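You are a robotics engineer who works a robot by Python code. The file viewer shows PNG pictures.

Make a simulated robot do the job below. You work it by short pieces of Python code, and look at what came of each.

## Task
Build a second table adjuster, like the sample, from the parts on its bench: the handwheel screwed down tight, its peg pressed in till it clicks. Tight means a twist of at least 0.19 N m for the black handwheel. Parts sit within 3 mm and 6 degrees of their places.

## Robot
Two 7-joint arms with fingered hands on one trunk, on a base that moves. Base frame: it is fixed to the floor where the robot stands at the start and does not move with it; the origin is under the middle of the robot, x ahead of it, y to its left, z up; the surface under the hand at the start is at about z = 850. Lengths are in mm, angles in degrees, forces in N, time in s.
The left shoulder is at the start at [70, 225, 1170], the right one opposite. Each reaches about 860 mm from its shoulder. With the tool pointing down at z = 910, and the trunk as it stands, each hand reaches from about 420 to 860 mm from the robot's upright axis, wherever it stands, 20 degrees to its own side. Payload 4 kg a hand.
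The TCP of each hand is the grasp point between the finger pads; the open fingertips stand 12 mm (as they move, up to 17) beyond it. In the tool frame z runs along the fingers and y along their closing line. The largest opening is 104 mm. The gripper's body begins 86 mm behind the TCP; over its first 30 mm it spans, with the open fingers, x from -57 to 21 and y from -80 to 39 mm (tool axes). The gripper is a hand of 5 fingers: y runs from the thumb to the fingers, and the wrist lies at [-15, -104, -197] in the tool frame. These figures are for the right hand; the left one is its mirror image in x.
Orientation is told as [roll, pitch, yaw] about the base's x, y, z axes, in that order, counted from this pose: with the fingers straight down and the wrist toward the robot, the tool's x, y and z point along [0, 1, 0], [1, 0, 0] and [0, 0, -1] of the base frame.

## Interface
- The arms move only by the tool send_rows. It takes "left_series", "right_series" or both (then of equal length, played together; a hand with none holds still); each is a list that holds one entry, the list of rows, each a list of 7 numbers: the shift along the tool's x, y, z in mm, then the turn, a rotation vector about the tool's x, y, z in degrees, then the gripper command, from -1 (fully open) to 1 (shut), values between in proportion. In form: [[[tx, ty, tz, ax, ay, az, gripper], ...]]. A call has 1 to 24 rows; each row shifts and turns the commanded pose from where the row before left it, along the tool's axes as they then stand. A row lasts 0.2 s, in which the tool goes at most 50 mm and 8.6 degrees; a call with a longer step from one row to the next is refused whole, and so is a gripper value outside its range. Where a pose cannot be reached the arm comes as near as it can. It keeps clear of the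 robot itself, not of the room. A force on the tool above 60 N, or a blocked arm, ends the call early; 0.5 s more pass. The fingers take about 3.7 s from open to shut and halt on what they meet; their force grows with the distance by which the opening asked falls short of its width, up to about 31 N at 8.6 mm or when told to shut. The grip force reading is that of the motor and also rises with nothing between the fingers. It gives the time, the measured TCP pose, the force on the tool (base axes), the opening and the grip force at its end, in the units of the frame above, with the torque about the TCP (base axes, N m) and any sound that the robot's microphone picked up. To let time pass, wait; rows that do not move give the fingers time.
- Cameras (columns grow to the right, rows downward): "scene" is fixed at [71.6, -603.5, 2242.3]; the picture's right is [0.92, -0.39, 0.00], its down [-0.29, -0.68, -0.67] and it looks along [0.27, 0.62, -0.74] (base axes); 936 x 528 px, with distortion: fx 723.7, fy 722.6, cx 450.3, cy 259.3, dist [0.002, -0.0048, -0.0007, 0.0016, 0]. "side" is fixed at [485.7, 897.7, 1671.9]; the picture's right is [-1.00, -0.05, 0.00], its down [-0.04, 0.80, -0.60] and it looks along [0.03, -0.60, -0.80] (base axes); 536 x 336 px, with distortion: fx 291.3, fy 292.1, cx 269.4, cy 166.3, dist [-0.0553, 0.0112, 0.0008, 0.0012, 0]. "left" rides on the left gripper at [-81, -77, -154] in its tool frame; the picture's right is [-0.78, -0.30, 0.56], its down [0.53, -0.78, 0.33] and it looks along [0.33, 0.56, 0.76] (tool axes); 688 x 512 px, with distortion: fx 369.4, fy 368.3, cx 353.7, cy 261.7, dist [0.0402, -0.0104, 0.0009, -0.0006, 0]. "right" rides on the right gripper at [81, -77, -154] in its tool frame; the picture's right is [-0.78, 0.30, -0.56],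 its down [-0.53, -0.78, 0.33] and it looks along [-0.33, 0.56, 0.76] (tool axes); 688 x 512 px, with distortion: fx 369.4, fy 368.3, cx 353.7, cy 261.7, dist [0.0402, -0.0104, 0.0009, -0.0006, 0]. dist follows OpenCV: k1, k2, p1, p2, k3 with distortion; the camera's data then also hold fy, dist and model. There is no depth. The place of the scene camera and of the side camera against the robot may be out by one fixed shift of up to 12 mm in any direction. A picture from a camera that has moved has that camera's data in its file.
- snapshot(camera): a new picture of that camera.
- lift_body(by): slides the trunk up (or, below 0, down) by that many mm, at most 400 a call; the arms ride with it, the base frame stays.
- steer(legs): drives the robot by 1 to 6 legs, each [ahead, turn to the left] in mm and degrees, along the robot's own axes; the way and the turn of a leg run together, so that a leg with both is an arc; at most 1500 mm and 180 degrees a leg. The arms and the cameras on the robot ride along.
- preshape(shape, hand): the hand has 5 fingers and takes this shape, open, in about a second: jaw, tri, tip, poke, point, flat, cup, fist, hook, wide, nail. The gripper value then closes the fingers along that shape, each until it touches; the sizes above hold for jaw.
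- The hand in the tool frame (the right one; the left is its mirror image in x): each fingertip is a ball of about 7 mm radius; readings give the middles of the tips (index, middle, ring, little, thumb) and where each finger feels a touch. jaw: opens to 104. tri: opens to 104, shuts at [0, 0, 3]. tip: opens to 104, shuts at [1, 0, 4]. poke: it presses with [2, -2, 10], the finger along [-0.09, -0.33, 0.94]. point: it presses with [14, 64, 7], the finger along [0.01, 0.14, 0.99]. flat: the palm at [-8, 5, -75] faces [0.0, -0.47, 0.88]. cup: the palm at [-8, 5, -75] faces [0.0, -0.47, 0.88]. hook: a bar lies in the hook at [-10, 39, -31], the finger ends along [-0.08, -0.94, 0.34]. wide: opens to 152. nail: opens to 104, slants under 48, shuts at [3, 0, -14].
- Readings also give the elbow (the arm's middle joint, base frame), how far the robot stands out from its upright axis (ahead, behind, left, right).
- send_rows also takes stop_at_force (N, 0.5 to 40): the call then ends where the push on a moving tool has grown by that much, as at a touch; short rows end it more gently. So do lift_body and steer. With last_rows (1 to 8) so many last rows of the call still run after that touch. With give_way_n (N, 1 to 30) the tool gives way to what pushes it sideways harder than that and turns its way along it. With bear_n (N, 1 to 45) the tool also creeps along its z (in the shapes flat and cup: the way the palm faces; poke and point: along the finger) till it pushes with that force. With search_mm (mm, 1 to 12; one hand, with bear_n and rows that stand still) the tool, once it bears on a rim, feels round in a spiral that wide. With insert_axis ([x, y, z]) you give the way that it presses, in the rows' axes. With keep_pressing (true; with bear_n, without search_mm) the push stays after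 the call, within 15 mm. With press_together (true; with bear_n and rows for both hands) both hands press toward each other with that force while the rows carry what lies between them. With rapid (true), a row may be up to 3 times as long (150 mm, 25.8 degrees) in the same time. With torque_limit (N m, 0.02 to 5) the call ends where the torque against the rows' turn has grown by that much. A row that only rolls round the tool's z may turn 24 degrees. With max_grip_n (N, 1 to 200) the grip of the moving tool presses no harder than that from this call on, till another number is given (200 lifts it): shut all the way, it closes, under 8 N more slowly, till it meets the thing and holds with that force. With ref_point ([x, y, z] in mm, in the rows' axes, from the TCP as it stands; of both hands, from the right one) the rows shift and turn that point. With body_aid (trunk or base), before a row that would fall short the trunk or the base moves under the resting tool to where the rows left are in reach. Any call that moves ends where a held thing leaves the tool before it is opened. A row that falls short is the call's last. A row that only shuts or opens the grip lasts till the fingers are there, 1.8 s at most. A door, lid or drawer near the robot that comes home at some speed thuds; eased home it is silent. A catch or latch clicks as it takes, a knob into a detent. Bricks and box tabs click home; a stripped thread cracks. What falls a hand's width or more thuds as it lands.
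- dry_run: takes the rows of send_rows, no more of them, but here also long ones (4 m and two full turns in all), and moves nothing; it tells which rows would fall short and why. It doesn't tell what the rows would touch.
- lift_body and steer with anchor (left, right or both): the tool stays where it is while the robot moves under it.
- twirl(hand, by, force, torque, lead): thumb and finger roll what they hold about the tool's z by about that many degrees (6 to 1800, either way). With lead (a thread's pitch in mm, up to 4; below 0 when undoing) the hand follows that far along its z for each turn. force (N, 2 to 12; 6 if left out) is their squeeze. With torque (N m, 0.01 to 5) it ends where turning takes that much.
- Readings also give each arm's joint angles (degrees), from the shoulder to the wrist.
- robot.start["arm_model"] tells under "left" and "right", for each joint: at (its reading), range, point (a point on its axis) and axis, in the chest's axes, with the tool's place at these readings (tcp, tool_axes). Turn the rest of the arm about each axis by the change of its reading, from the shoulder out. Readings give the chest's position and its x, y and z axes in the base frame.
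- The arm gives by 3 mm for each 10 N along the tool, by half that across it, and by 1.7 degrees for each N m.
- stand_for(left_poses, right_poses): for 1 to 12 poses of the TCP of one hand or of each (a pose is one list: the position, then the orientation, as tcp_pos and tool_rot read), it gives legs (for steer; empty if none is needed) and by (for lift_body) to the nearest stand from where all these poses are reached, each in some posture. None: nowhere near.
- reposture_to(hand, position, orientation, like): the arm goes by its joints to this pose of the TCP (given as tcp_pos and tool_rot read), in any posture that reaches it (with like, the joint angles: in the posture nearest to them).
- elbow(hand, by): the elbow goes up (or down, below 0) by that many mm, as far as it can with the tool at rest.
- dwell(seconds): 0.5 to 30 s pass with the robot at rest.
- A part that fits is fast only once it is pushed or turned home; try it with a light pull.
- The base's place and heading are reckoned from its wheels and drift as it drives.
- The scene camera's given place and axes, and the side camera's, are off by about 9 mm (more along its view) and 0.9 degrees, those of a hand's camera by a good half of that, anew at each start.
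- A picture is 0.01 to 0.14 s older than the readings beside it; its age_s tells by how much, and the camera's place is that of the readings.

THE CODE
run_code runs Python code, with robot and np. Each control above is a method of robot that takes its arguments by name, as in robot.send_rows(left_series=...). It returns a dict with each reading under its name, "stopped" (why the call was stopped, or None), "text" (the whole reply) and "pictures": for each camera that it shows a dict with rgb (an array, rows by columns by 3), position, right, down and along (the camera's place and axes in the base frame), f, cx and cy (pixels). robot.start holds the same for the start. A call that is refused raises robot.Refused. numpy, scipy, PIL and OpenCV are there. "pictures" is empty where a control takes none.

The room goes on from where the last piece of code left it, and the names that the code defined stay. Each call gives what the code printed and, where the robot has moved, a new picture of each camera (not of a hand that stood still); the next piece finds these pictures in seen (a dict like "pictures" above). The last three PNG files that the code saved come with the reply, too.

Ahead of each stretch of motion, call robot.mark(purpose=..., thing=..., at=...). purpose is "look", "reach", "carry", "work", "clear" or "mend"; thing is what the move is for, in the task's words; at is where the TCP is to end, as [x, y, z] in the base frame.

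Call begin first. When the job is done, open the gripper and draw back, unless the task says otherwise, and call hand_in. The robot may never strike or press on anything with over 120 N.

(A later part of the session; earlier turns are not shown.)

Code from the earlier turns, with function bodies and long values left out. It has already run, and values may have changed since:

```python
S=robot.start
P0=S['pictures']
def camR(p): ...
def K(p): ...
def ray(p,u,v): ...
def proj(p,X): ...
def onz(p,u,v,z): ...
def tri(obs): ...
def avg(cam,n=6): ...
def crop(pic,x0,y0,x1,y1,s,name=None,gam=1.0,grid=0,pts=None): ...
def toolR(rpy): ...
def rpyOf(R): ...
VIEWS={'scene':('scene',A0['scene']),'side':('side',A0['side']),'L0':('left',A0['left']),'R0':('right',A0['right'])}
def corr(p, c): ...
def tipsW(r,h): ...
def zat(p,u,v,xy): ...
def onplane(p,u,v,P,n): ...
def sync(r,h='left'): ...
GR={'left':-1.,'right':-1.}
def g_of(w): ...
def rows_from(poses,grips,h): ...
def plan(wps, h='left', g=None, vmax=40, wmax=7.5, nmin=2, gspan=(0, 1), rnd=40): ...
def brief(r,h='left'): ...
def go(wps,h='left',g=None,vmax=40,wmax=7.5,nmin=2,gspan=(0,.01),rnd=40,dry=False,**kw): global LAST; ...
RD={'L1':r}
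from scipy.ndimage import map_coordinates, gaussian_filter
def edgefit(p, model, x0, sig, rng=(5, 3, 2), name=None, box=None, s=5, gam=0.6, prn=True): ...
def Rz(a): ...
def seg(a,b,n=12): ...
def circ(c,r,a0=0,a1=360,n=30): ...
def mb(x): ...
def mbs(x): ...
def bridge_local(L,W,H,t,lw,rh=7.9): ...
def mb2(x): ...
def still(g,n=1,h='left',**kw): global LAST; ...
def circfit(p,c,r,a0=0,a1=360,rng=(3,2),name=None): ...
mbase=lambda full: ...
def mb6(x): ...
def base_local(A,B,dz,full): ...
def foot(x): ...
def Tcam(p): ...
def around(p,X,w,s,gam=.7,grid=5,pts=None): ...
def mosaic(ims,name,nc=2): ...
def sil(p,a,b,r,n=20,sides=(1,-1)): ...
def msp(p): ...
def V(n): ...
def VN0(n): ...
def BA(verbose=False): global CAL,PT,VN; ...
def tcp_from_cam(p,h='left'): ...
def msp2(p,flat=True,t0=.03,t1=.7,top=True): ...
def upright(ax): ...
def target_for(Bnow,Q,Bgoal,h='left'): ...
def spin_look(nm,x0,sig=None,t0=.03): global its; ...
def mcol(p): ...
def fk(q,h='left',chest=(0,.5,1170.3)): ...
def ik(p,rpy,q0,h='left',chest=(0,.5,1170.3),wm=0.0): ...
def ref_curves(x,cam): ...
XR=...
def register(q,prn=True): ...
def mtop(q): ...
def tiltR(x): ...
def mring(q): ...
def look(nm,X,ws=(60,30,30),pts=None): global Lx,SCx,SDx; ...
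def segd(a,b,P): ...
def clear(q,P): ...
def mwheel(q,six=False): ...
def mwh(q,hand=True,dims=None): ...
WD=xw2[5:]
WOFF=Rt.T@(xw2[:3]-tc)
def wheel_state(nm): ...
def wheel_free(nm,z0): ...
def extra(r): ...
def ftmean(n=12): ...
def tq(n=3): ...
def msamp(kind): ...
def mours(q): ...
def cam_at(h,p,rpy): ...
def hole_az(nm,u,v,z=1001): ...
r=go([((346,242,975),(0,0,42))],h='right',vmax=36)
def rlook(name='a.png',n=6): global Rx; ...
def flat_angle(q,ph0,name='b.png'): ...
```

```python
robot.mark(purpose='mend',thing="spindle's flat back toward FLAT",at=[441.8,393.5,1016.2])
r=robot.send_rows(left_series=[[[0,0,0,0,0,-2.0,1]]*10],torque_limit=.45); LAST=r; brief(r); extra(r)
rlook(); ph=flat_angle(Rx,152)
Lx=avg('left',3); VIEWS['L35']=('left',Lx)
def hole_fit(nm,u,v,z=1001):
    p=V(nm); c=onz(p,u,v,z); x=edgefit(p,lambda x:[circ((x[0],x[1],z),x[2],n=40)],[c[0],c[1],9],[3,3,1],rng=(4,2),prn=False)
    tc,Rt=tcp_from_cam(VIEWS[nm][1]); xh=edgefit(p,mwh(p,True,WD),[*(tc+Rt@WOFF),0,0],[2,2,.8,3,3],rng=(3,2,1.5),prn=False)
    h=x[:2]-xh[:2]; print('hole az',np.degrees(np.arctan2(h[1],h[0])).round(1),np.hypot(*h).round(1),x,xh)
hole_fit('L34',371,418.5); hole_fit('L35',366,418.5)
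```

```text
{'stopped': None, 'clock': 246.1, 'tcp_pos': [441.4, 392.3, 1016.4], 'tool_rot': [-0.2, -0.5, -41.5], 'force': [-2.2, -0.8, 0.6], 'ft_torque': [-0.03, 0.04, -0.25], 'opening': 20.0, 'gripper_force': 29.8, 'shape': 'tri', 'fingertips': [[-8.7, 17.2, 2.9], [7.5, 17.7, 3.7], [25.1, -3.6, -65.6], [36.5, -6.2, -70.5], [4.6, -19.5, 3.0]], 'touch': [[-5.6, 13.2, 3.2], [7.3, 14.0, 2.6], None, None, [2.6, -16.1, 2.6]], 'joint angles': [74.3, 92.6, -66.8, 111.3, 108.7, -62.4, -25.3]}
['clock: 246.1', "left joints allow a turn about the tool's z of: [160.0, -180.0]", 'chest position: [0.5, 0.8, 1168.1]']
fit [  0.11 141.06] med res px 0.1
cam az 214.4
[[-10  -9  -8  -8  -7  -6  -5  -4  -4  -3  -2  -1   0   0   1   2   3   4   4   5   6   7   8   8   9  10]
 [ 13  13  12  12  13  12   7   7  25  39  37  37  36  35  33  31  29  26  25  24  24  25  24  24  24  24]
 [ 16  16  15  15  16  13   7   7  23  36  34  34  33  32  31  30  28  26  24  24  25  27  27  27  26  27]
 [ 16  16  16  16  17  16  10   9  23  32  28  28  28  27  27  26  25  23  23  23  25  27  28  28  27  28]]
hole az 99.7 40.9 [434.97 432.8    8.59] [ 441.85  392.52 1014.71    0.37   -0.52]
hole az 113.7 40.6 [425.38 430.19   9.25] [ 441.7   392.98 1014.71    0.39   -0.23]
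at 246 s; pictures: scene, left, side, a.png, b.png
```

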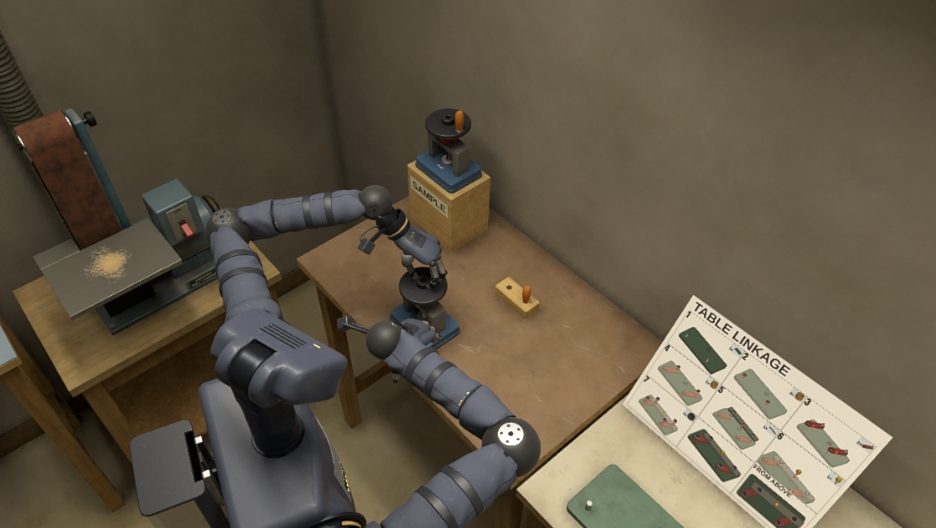

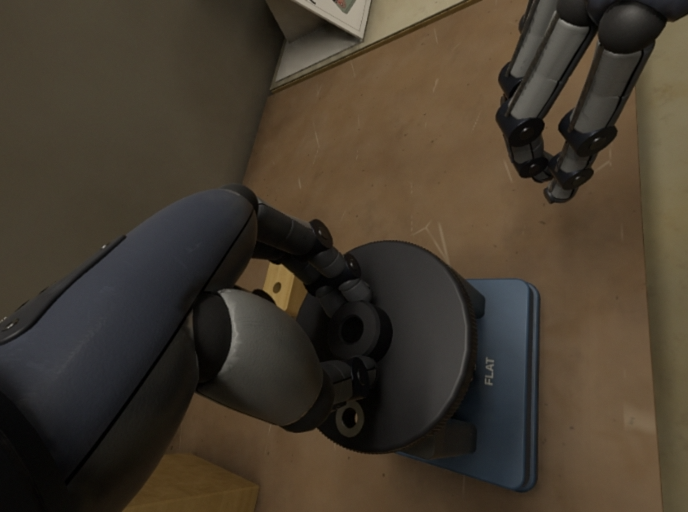

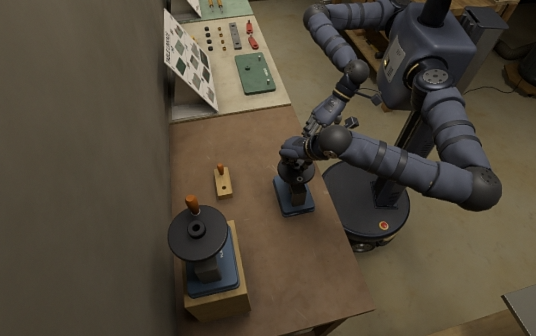

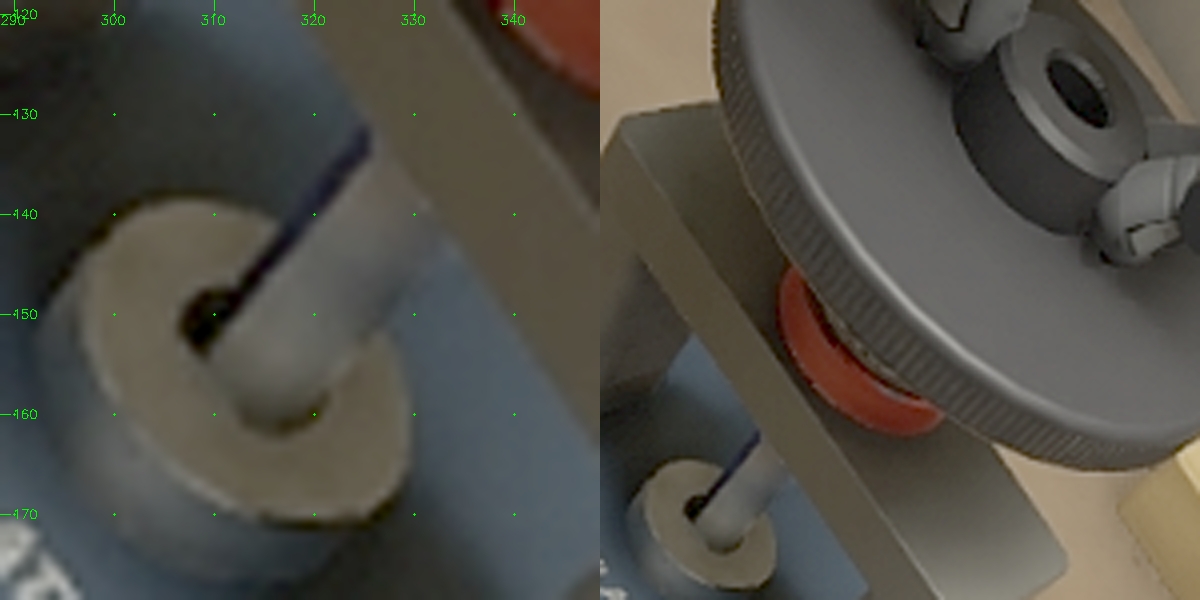

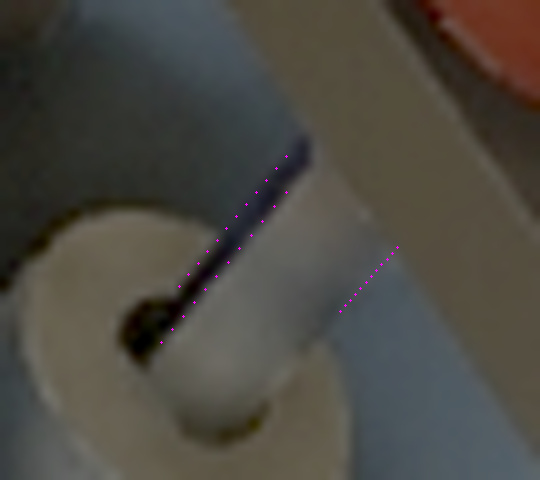

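```python
for i in range(4):
    r=robot.send_rows(left_series=[[[0,0,0,0,0,-.25,1]]*10],torque_limit=.3); LAST=r
    print(r['clock'],r['left_tool_rot'],r['left_ft_torque'],r['left_force'],r['stopped']); extra(r)
rlook(); ph=flat_angle(Rx,150)
Lx=avg('left',3); VIEWS['L36']=('left',Lx); hole_fit('L36',351,418)
```

```text
248.4 [0.5, -0.4, -38.4] [0.04, -0.03, 0.03] [2.0, 2.6, 0.0] None
['clock: 248.4', "left joints allow a turn about the tool's z of: [160.0, -180.0]", 'chest position: [0.6, 1.2, 1168.1]']
250.5 [-0.1, -0.3, -36.0] [0.01, -0.03, 0.01] [0.5, -0.9, -0.3] None
['clock: 250.5', "left joints allow a turn about the tool's z of: [160.0, -100.0]", 'chest position: [0.4, 0.6, 1168.1]']
252.5 [-0.1, -0.2, -33.8] [0.08, -0.01, -0.02] [-0.5, -0.7, 0.8] None
['clock: 252.5', "left joints allow a turn about the tool's z of: [170.0, -100.0]", 'chest position: [0.5, 0.6, 1168.1]']
254.7 [-0.1, 0.0, -31.1] [-0.03, -0.01, -0.05] [0.8, 1.5, 1.0] None
['clock: 254.7', "left joints allow a turn about the tool's z of: [170.0, -170.0]", 'chest position: [0.4, 0.9, 1168.1]']
fit [  0.23 141.55] med res px 0.08
cam az 214.6
[[-10  -9  -8  -8  -7  -6  -5  -4  -4  -3  -2  -1   0   0   1   2   3   4   4   5   6   7   8   8   9  10]
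 [ 13  13  13  13  14  12   6   6  20  42  40  39  38  37  36  34  31  29  26  24  23  24  24  23  24  24]
 [ 16  16  16  16  17  14   6   5  18  38  36  35  35  34  33  31  29  27  25  24  24  26  26  26  26  26]
 [ 17  18  17  17  19  16   8   6  16  33  30  29  28  27  27  26  24  23  22  22  23  26  27  26  27  27]]
hole az 113.3 42.5 [426.08 431.54   9.96] [ 442.91  392.51 1016.32    0.41   -0.53]
at 255 s; pictures: scene, left, side, a.png, b.png
```

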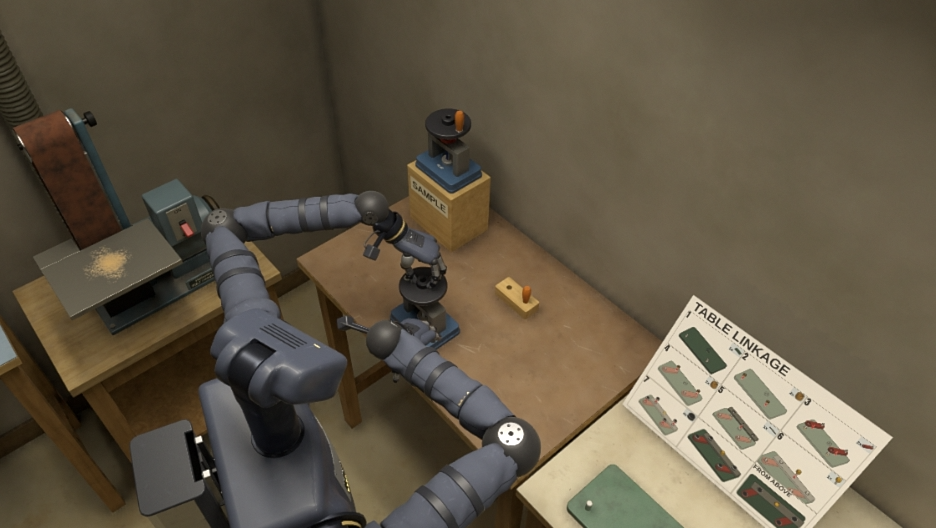

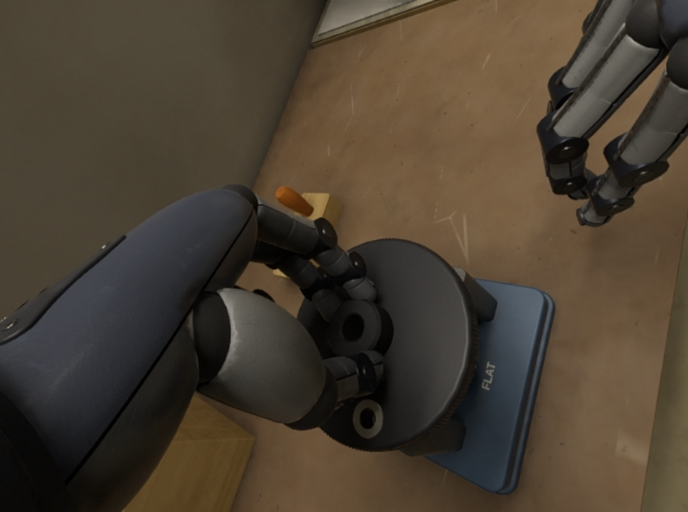

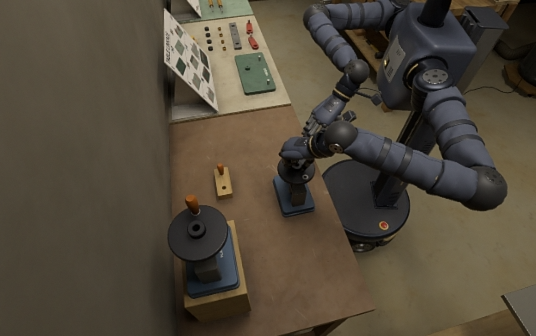

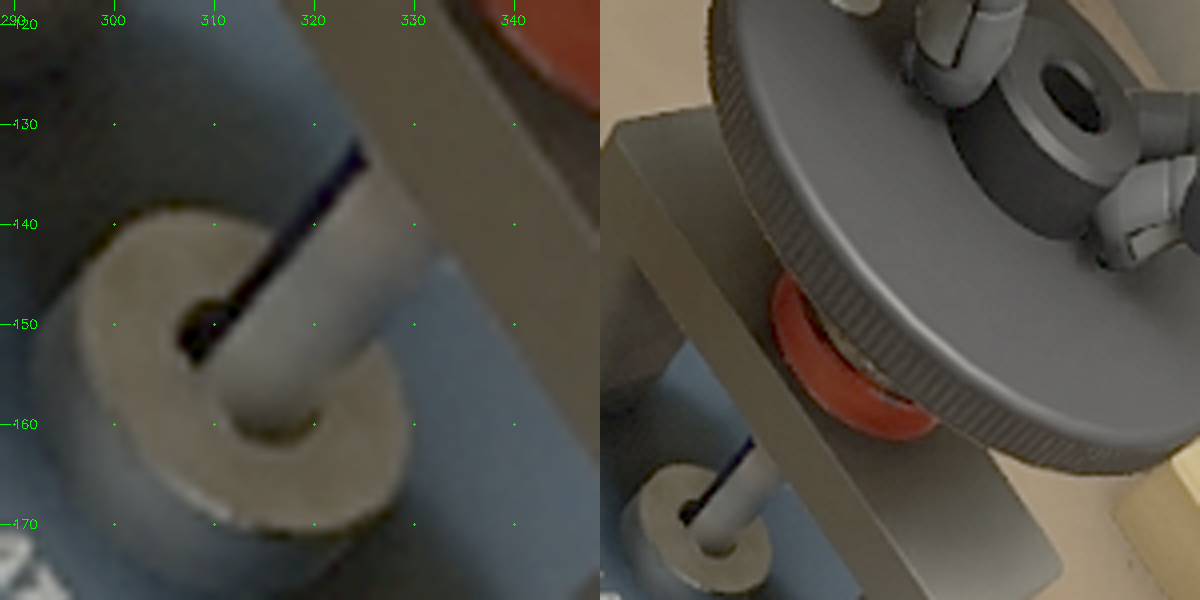

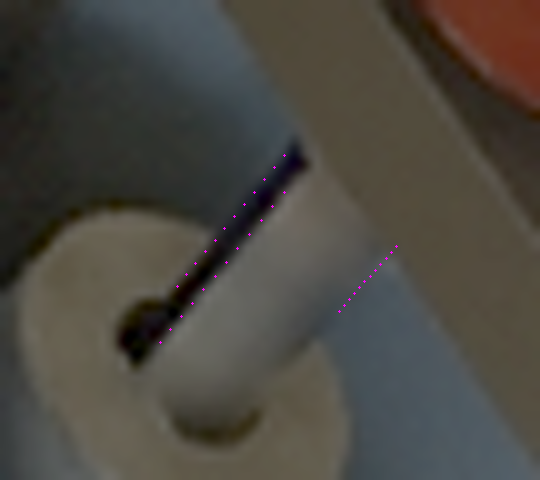

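```python
hole_fit('L36',367,418)
r=robot.send_rows(left_series=[[[0,0,0,0,0,3.0,1]]*11],torque_limit=.4); LAST=r; brief(r); extra(r)
r=tq(2); extra(r)
rlook(); ph=flat_angle(Rx,138)
Lx=avg('left',3); VIEWS['L37']=('left',Lx); hole_fit('L37',371,418)
```

```text
hole az 125.9 40.8 [418.96 425.58   8.67] [ 442.91  392.51 1016.32    0.41   -0.53]
{'stopped': None, 'clock': 257.3, 'tcp_pos': [443.1, 393.8, 1015.0], 'tool_rot': [-0.1, -0.4, -63.7], 'force': [0.8, 1.4, 1.2], 'ft_torque': [0.02, 0.01, 0.21], 'opening': 19.3, 'gripper_force': 29.9, 'shape': 'tri', 'fingertips': [[-7.0, 18.2, 4.1], [10.8, 15.8, 2.9], [25.1, -3.6, -65.6], [36.5, -6.2, -70.5], [-3.1, -19.9, 2.4]], 'touch': [[-6.3, 13.9, 3.6], [8.0, 12.4, 5.9], None, None, [-2.4, -15.6, 4.3]], 'joint angles': [73.2, 86.8, -64.6, 101.7, 119.3, -74.0, -50.8]}
['clock: 257.3', "left joints allow a turn about the tool's z of: [140.0, -130.0]", 'chest position: [0.7, 0.9, 1168.1]']
[0.19 0.22] [-0.01  0.    0.21] [-0.71, 0.91, 0.72]
['clock: 258.3', 'chest position: [0.2, 0.9, 1168.1]']
fit [  0.21 138.42] med res px 0.04
cam az 214.5
[[-10  -9  -8  -8  -7  -6  -5  -4  -4  -3  -2  -1   0   0   1   2   3   4   4   5   6   7   8   8   9  10]
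 [ 11  11  11  11  12  12   7   7  29  39  38  38  38  38  35  34  31  28  26  24  23  22  23  23  24  24]
 [ 14  14  14  14  15  14   7   6  27  37  35  35  35  34  33  31  29  27  25  24  24  24  26  26  26  27]
 [ 14  14  14  14  15  15   9   7  25  33  30  29  29  29  28  27  26  24  23  22  23  24  26  27  27  27]]
hole az 104.5 40.7 [431.68 431.27   8.5 ] [ 441.85  391.84 1014.19    0.08   -0.51]
at 258 s; pictures: scene, left, side, a.png, b.png
```

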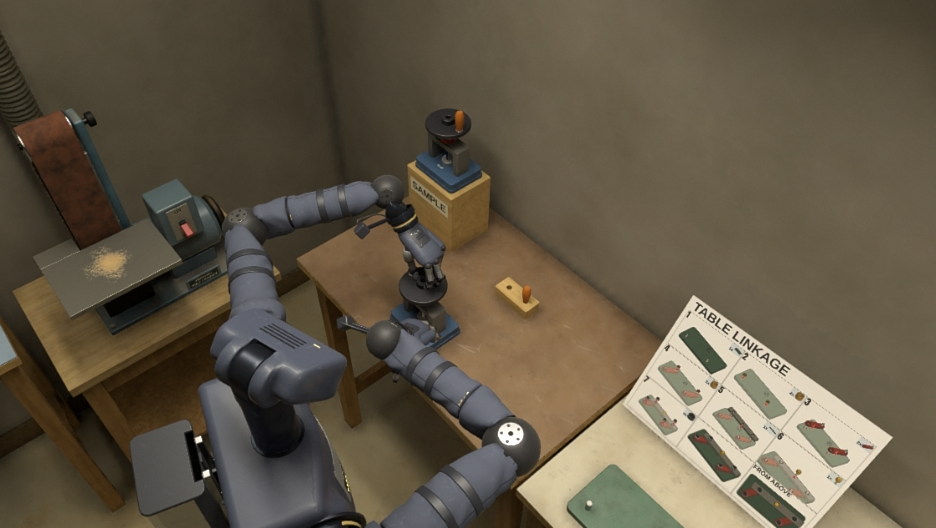

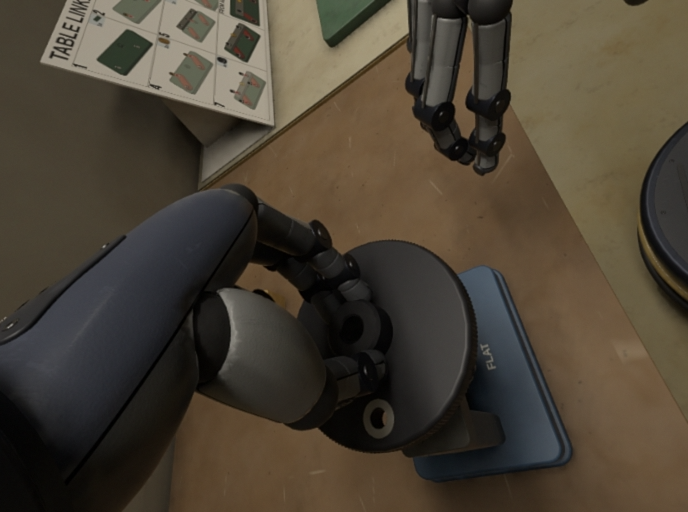

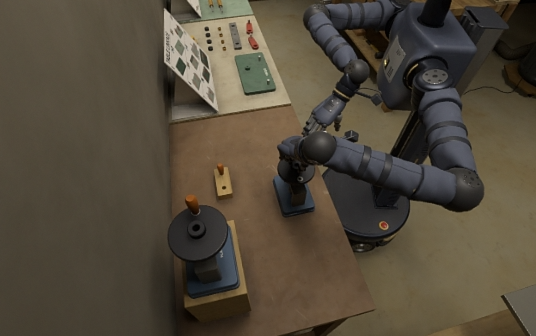

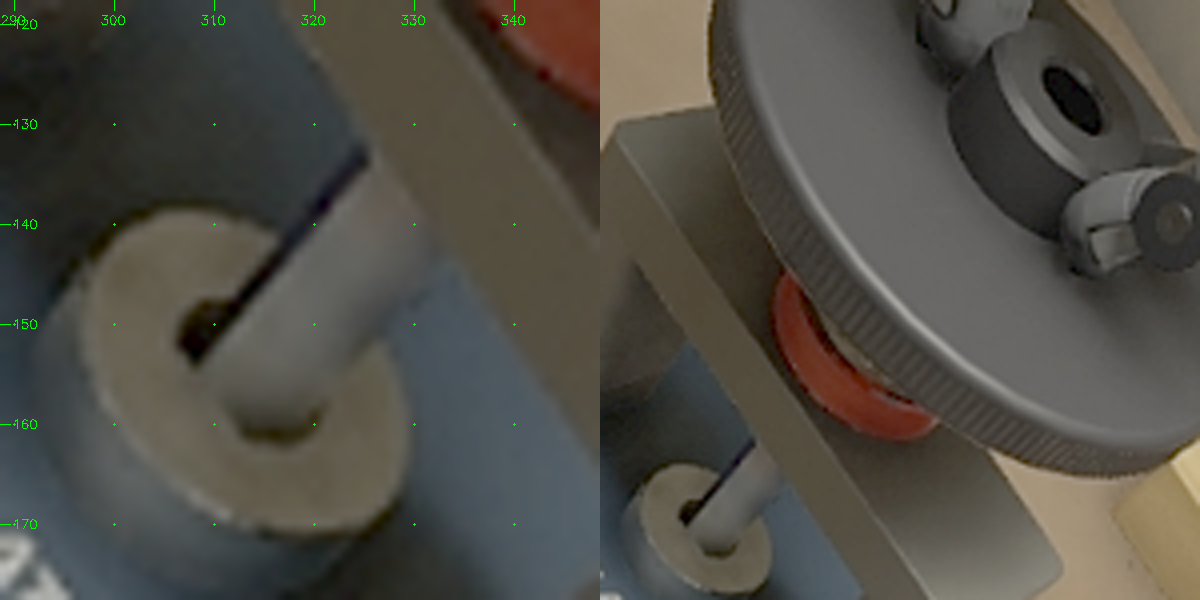

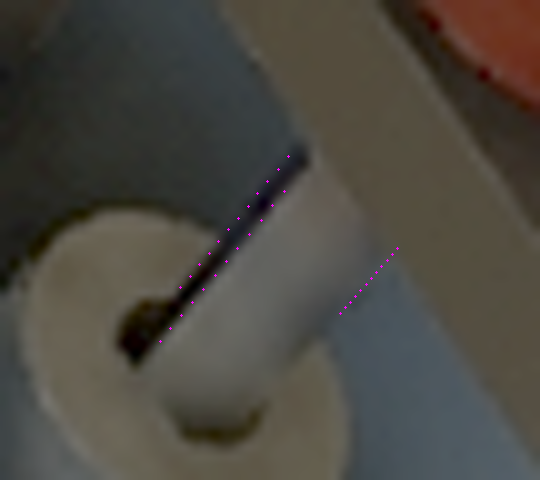

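```python
def find_hole(nm):
    # pale ring in the dark disc
    p=V(nm); im=gaussian_filter(p['rgb'].astype(float).mean(2),1); best=None
    for a in range(0,360):
        c=np.array([441.8+40.8*np.cos(np.radians(a)),392.5+40.8*np.sin(np.radians(a)),1001])
        f=lambda rr:map_coordinates(im,proj(p,circ(c,rr,n=17))[:,::-1].T,order=1)
        s=np.median(np.log(f(6.8)+3)-.5*np.log(f(11.5)+3)-.5*np.log(f(2)+3))
        if best is None or s>best[0]: best=(s,a,proj(p,c)[0])
    return best[2]
for nm in('L32','L33','L34','L35','L36','L37'):
    print(nm,RD.get(nm,{}).get('left_tool_rot'),end=' '); hole_fit(nm,*find_hole(nm))
r=robot.dwell(seconds=4); brief(r)
Lx=avg('left',3); VIEWS['L38']=('left',Lx); hole_fit('L38',*find_hole('L38'))
rlook(); ph=flat_angle(Rx,138)
```

```text
L32 [-0.1, -0.3, -33.6] hole az 124.2 40.8 [418.72 426.53   8.61] [ 441.7   392.77 1015.45    0.52   -0.35]
L33 [0.0, -0.4, -39.8] hole az 120.3 40.9 [420.98 426.66   8.5 ] [ 441.57  391.37 1013.82    0.48   -0.31]
L34 [0.0, -0.2, -60.8] hole az 99.7 40.9 [434.96 432.8    8.59] [ 441.85  392.52 1014.71    0.37   -0.52]
L35 None hole az 103.2 41.2 [432.27 433.04   8.51] [ 441.7   392.98 1014.71    0.39   -0.23]
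L36 None hole az 125.9 40.8 [418.97 425.59   8.67] [ 442.91  392.51 1016.32    0.41   -0.53]
L37 None hole az 104.4 40.7 [431.72 431.29   8.54] [ 441.85  391.84 1014.19    0.08   -0.51]
{'stopped': None, 'clock': 262.3, 'tcp_pos': [440.8, 392.5, 1017.1], 'tool_rot': [0.0, -0.4, -63.7], 'force': [-2.3, -0.6, 0.9], 'mean force': [-2.81, 0.26, 0.57], 'ft_torque': [0.05, 0.05, 0.13], 'opening': 18.6, 'gripper_force': 29.8, 'shape': 'tri', 'fingertips': [[-9.7, 15.7, 3.7], [10.4, 17.6, 3.3], [25.1, -3.6, -65.6], [36.5, -6.2, -70.5], [4.4, -20.7, 3.0]], 'touch': [[-6.9, 13.2, 3.8], [8.2, 13.5, 4.0], None, None, [2.6, -16.1, 4.2]], 'joint angles': [73.1, 86.9, -64.6, 101.9, 119.3, -73.9, -50.7]}
hole az 95.1 40.8 [438.23 432.53   8.57] [ 441.85  391.9  1014.34    0.07   -0.6 ]
fit [  0.86 125.39] med res px 0.1
cam az 214.5
[[-10  -9  -8  -8  -7  -6  -5  -4  -4  -3  -2  -1   0   0   1   2   3   4   4   5   6   7   8   8   9  10]
 [ 12  12  12  12  13  14   7  12  36  37  36  37  37  36  35  33  30  27  26  23  22  23  23  23  23  24]
 [ 14  14  14  14  15  16   7  12  34  34  34  34  34  33  32  30  29  26  25  23  23  25  25  26  26  27]
 [ 14  14  15  15  15  16   7  10  31  30  28  28  29  28  28  27  25  23  22  21  22  24  26  26  26  27]]
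at 262 s; pictures: scene, side, a.png, b.png
```

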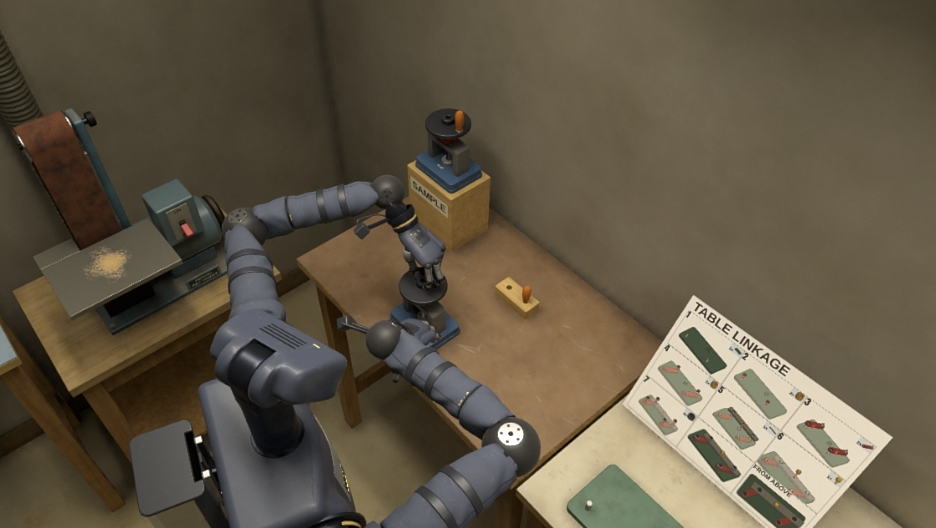

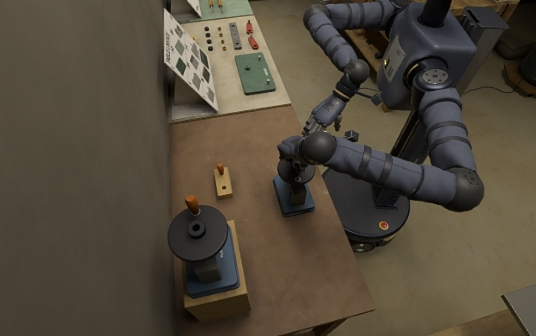

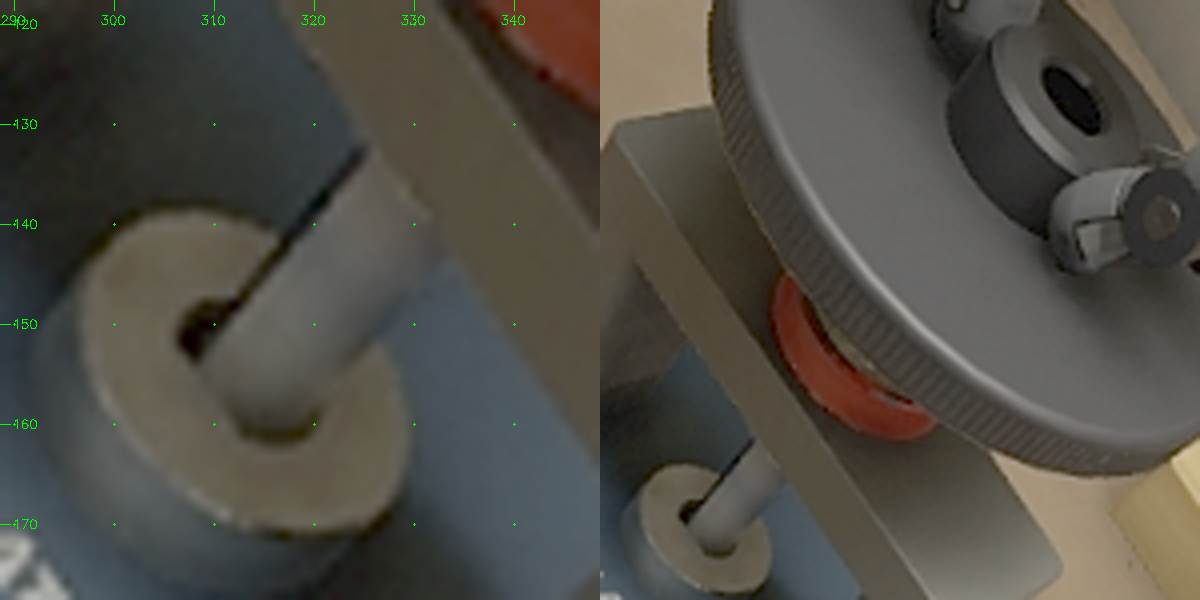

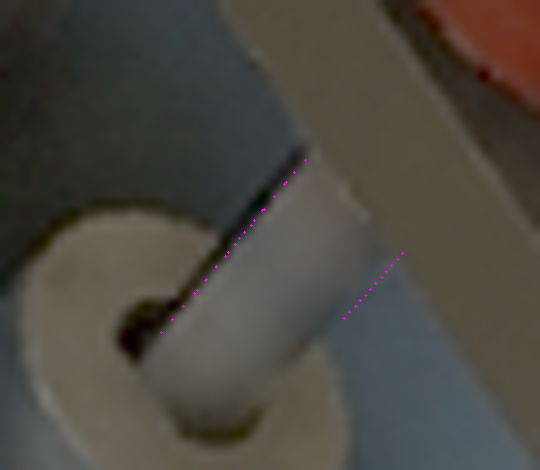

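```python
r=robot.send_rows(left_series=[[[0,0,0,0,0,6.0,1]]*4],torque_limit=.3); print(r['clock'],r['left_tool_rot'],r['left_ft_torque'],r['stopped']); extra(r)
back=abs(r['left_tool_rot'][2]+63.7)
r=robot.send_rows(left_series=[[[0,0,0,0,0,-back/4*.85,1]]*4]); print(r['clock'],r['left_tool_rot'],r['left_ft_torque'],r['stopped']); extra(r)
def state(nm):
    global Lx
    Lx=avg('left',2); VIEWS[nm]=('left',Lx); hole_fit(nm,*find_hole(nm))
state('L39')
for i in range(6):
    r=robot.send_rows(left_series=[[[0,0,0,0,0,-.2,1]]*12]); LAST=r
    print(r['clock'],r['left_tool_rot'],r['left_ft_torque'],r['left_force'],r['stopped'],r.get('sound'))
    if r['left_ft_torque'][2]<-.21: break
state('L40'); rlook(); ph=flat_angle(Rx,135)
```

```text
263.9 [0.4, -0.3, -87.5] [0.07, -0.04, 0.23] None
['clock: 263.9', "left joints allow a turn about the tool's z of: [110.0, -230.0]", 'chest position: [1.2, -0.0, 1169.3]']
265.2 [0.0, -0.5, -68.2] [0.03, 0.05, -0.14] None
['clock: 265.2', "left joints allow a turn about the tool's z of: [130.0, -210.0]", 'chest position: [-0.3, 0.2, 1168.5]']
hole az 74.4 41.1 [453.   432.2    8.59] [ 441.94  392.62 1014.46   -0.     -0.52]
267.8 [0.9, -0.6, -65.3] [-0.04, -0.17, -0.02] [14.4, 6.5, 2.4] None None
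270.5 [0.5, -0.6, -62.3] [-0.07, -0.18, 0.06] [12.8, 5.6, 1.4] None None
273.0 [0.6, -0.3, -60.2] [-0.05, -0.17, 0.03] [11.6, 6.5, 0.1] None None
275.9 [0.6, -0.8, -57.9] [-0.07, -0.17, -0.01] [11.9, 6.6, 0.6] None None
278.4 [0.6, -0.6, -56.0] [-0.1, -0.11, -0.15] [9.3, 7.2, 0.2] None None
280.9 [0.4, -0.9, -53.4] [-0.1, -0.11, -0.15] [8.9, 6.0, 0.1] None None
hole az 82.5 33.6 [450.08 431.93   8.6 ] [ 445.69  398.63 1014.85   -0.6    -4.07]
fit [  0.15 125.05] med res px 0.12
cam az 214.3
[[-10  -9  -8  -8  -7  -6  -5  -4  -4  -3  -2  -1   0   0   1   2   3   4   4   5   6   7   8   8   9  10]
 [ 11  11  12  12  12  12  18  31  35  35  36  37  37  36  34  32  30  27  25  23  22  22  22  22  23  23]
 [ 14  14  14  14  15  14  18  30  32  32  34  34  34  33  31  30  28  26  24  22  22  23  24  25  25  25]
 [ 14  14  15  15  15  14  16  26  27  27  28  28  28  28  27  26  24  23  21  20  20  22  24  24  24  25]]
at 281 s; pictures: scene, left, side, a.png, b.png
```

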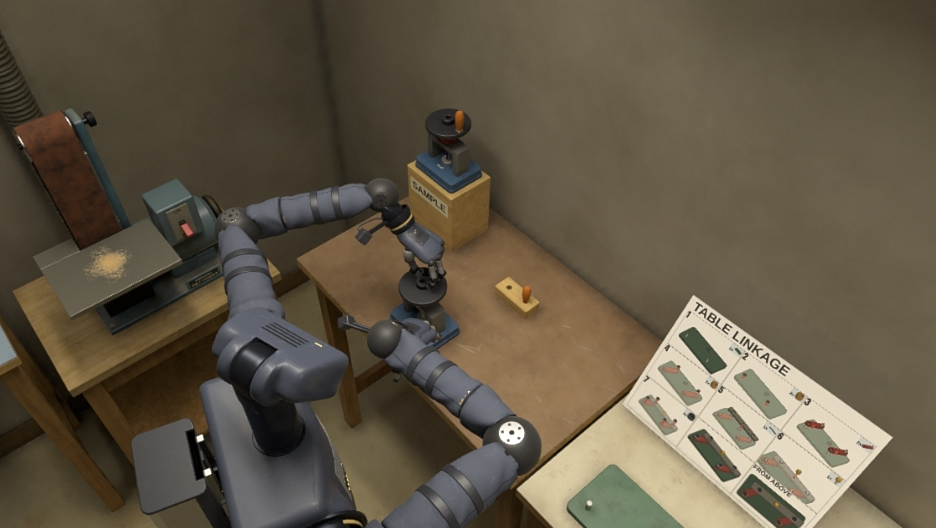

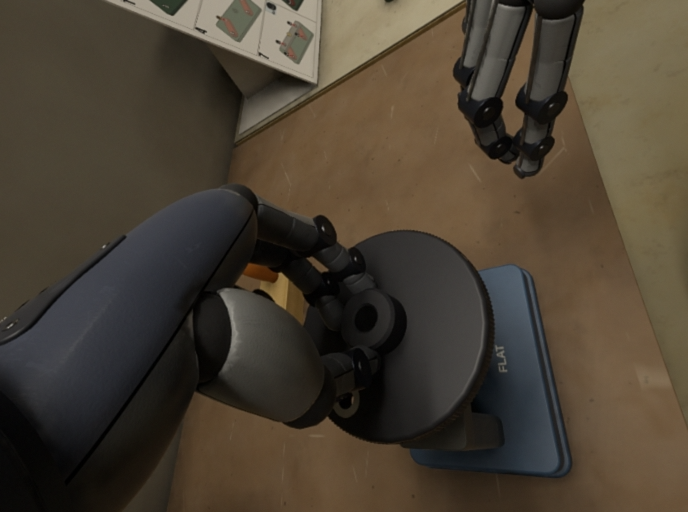

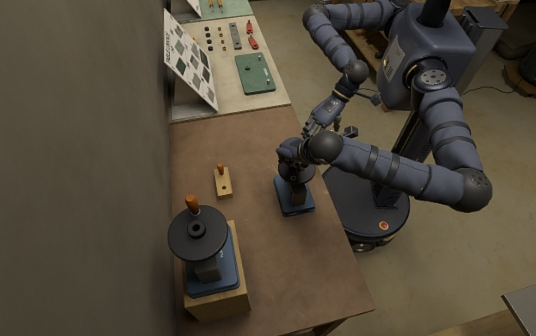

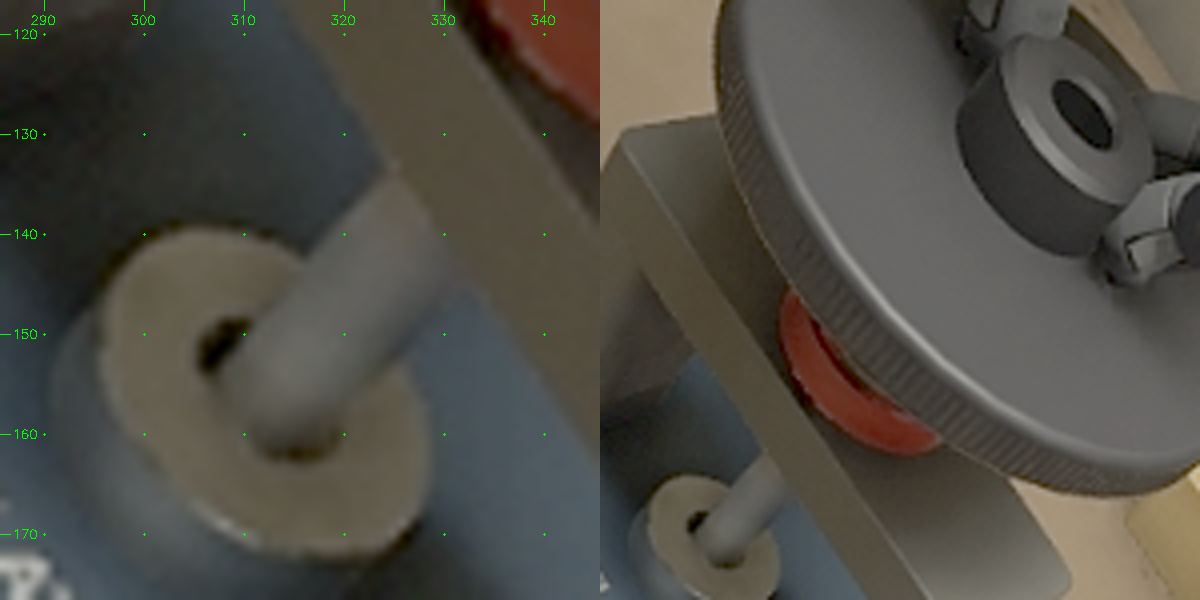

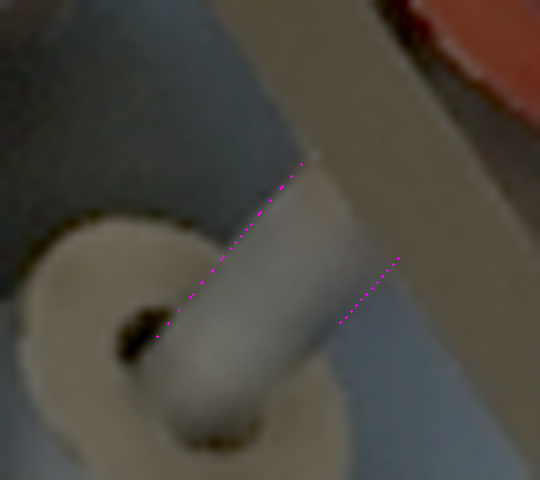

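```python
brief(r); print(r['chest position'],r['robot x, y, heading'])
g=g_of(56)
r=robot.send_rows(left_series=[[[0,0,0,0,0,0,g],[0,0,-3,0,0,0,g],[0,0,-3,0,0,0,g]]]); GR['left']=g; LAST=r; brief(r); extra(r); sync(r)
look('L41',[442,393,1010],ws=(130,40,40))
x=edgefit([(q,lambda x:ref_curves(np.r_[x,XR[3:]],0)[:3]) for q in(SDx,V('L41'))],None,XR[:3],[2,2,3],rng=(3,2,1.5))
p=V('L41'); xh=edgefit(p,mwh(p,True,WD),[441.8,392.5,1014.7,0,0],[2,2,1,3,3],rng=(5,3,1.5),name='b.png')
rlook('c.png')
```

```text
{'stopped': None, 'clock': 280.9, 'tcp_pos': [446.6, 397.5, 1015.8], 'tool_rot': [0.4, -0.9, -53.4], 'force': [8.9, 6.0, 0.1], 'ft_torque': [-0.1, -0.11, -0.15], 'opening': 16.2, 'gripper_force': 30.4, 'shape': 'tri', 'fingertips': [[-11.8, 20.1, 4.0], [9.5, 12.1, 2.4], [25.1, -3.6, -65.6], [36.5, -6.2, -70.5], [2.1, -15.9, 1.9]], 'touch': [[-10.3, 15.6, 4.0], [5.7, 9.0, 4.8], None, None, [-1.6, -12.9, 2.0]], 'joint angles': [70.4, 89.9, -62.5, 105.7, 115.5, -67.5, -40.8]}
[1.4, 1.9, 1168.0] [-6.4, 0.4, -0.1]
{'stopped': None, 'clock': 284.1, 'tcp_pos': [441.6, 393.6, 1022.9], 'tool_rot': [0.2, -0.3, -53.4], 'force': [-0.1, 0.4, 0.6], 'ft_torque': [0.0, 0.0, 0.03], 'opening': 56.0, 'gripper_force': 0.0, 'shape': 'tri', 'fingertips': [[-8.9, 36.1, 4.3], [9.1, 33.7, 3.4], [25.4, -7.1, -55.0], [36.1, -8.3, -61.8], [0.3, -35.7, 2.3]], 'joint angles': [70.8, 89.7, -61.6, 106.3, 115.2, -68.9, -39.4]}
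['clock: 284.1', "left joints allow a turn about the tool's z of: [150.0, -190.0]", 'chest position: [-0.1, 0.9, 1167.8]']
[ 441.04  392.95 1022.44]
fit [440.51 392.12  15.87] med res px 0.19
fit [ 440.08  392.66 1015.91    0.2    -0.58] med res px 0.15
at 284 s; pictures: scene, left, side, a.png, b.png, c.png
```

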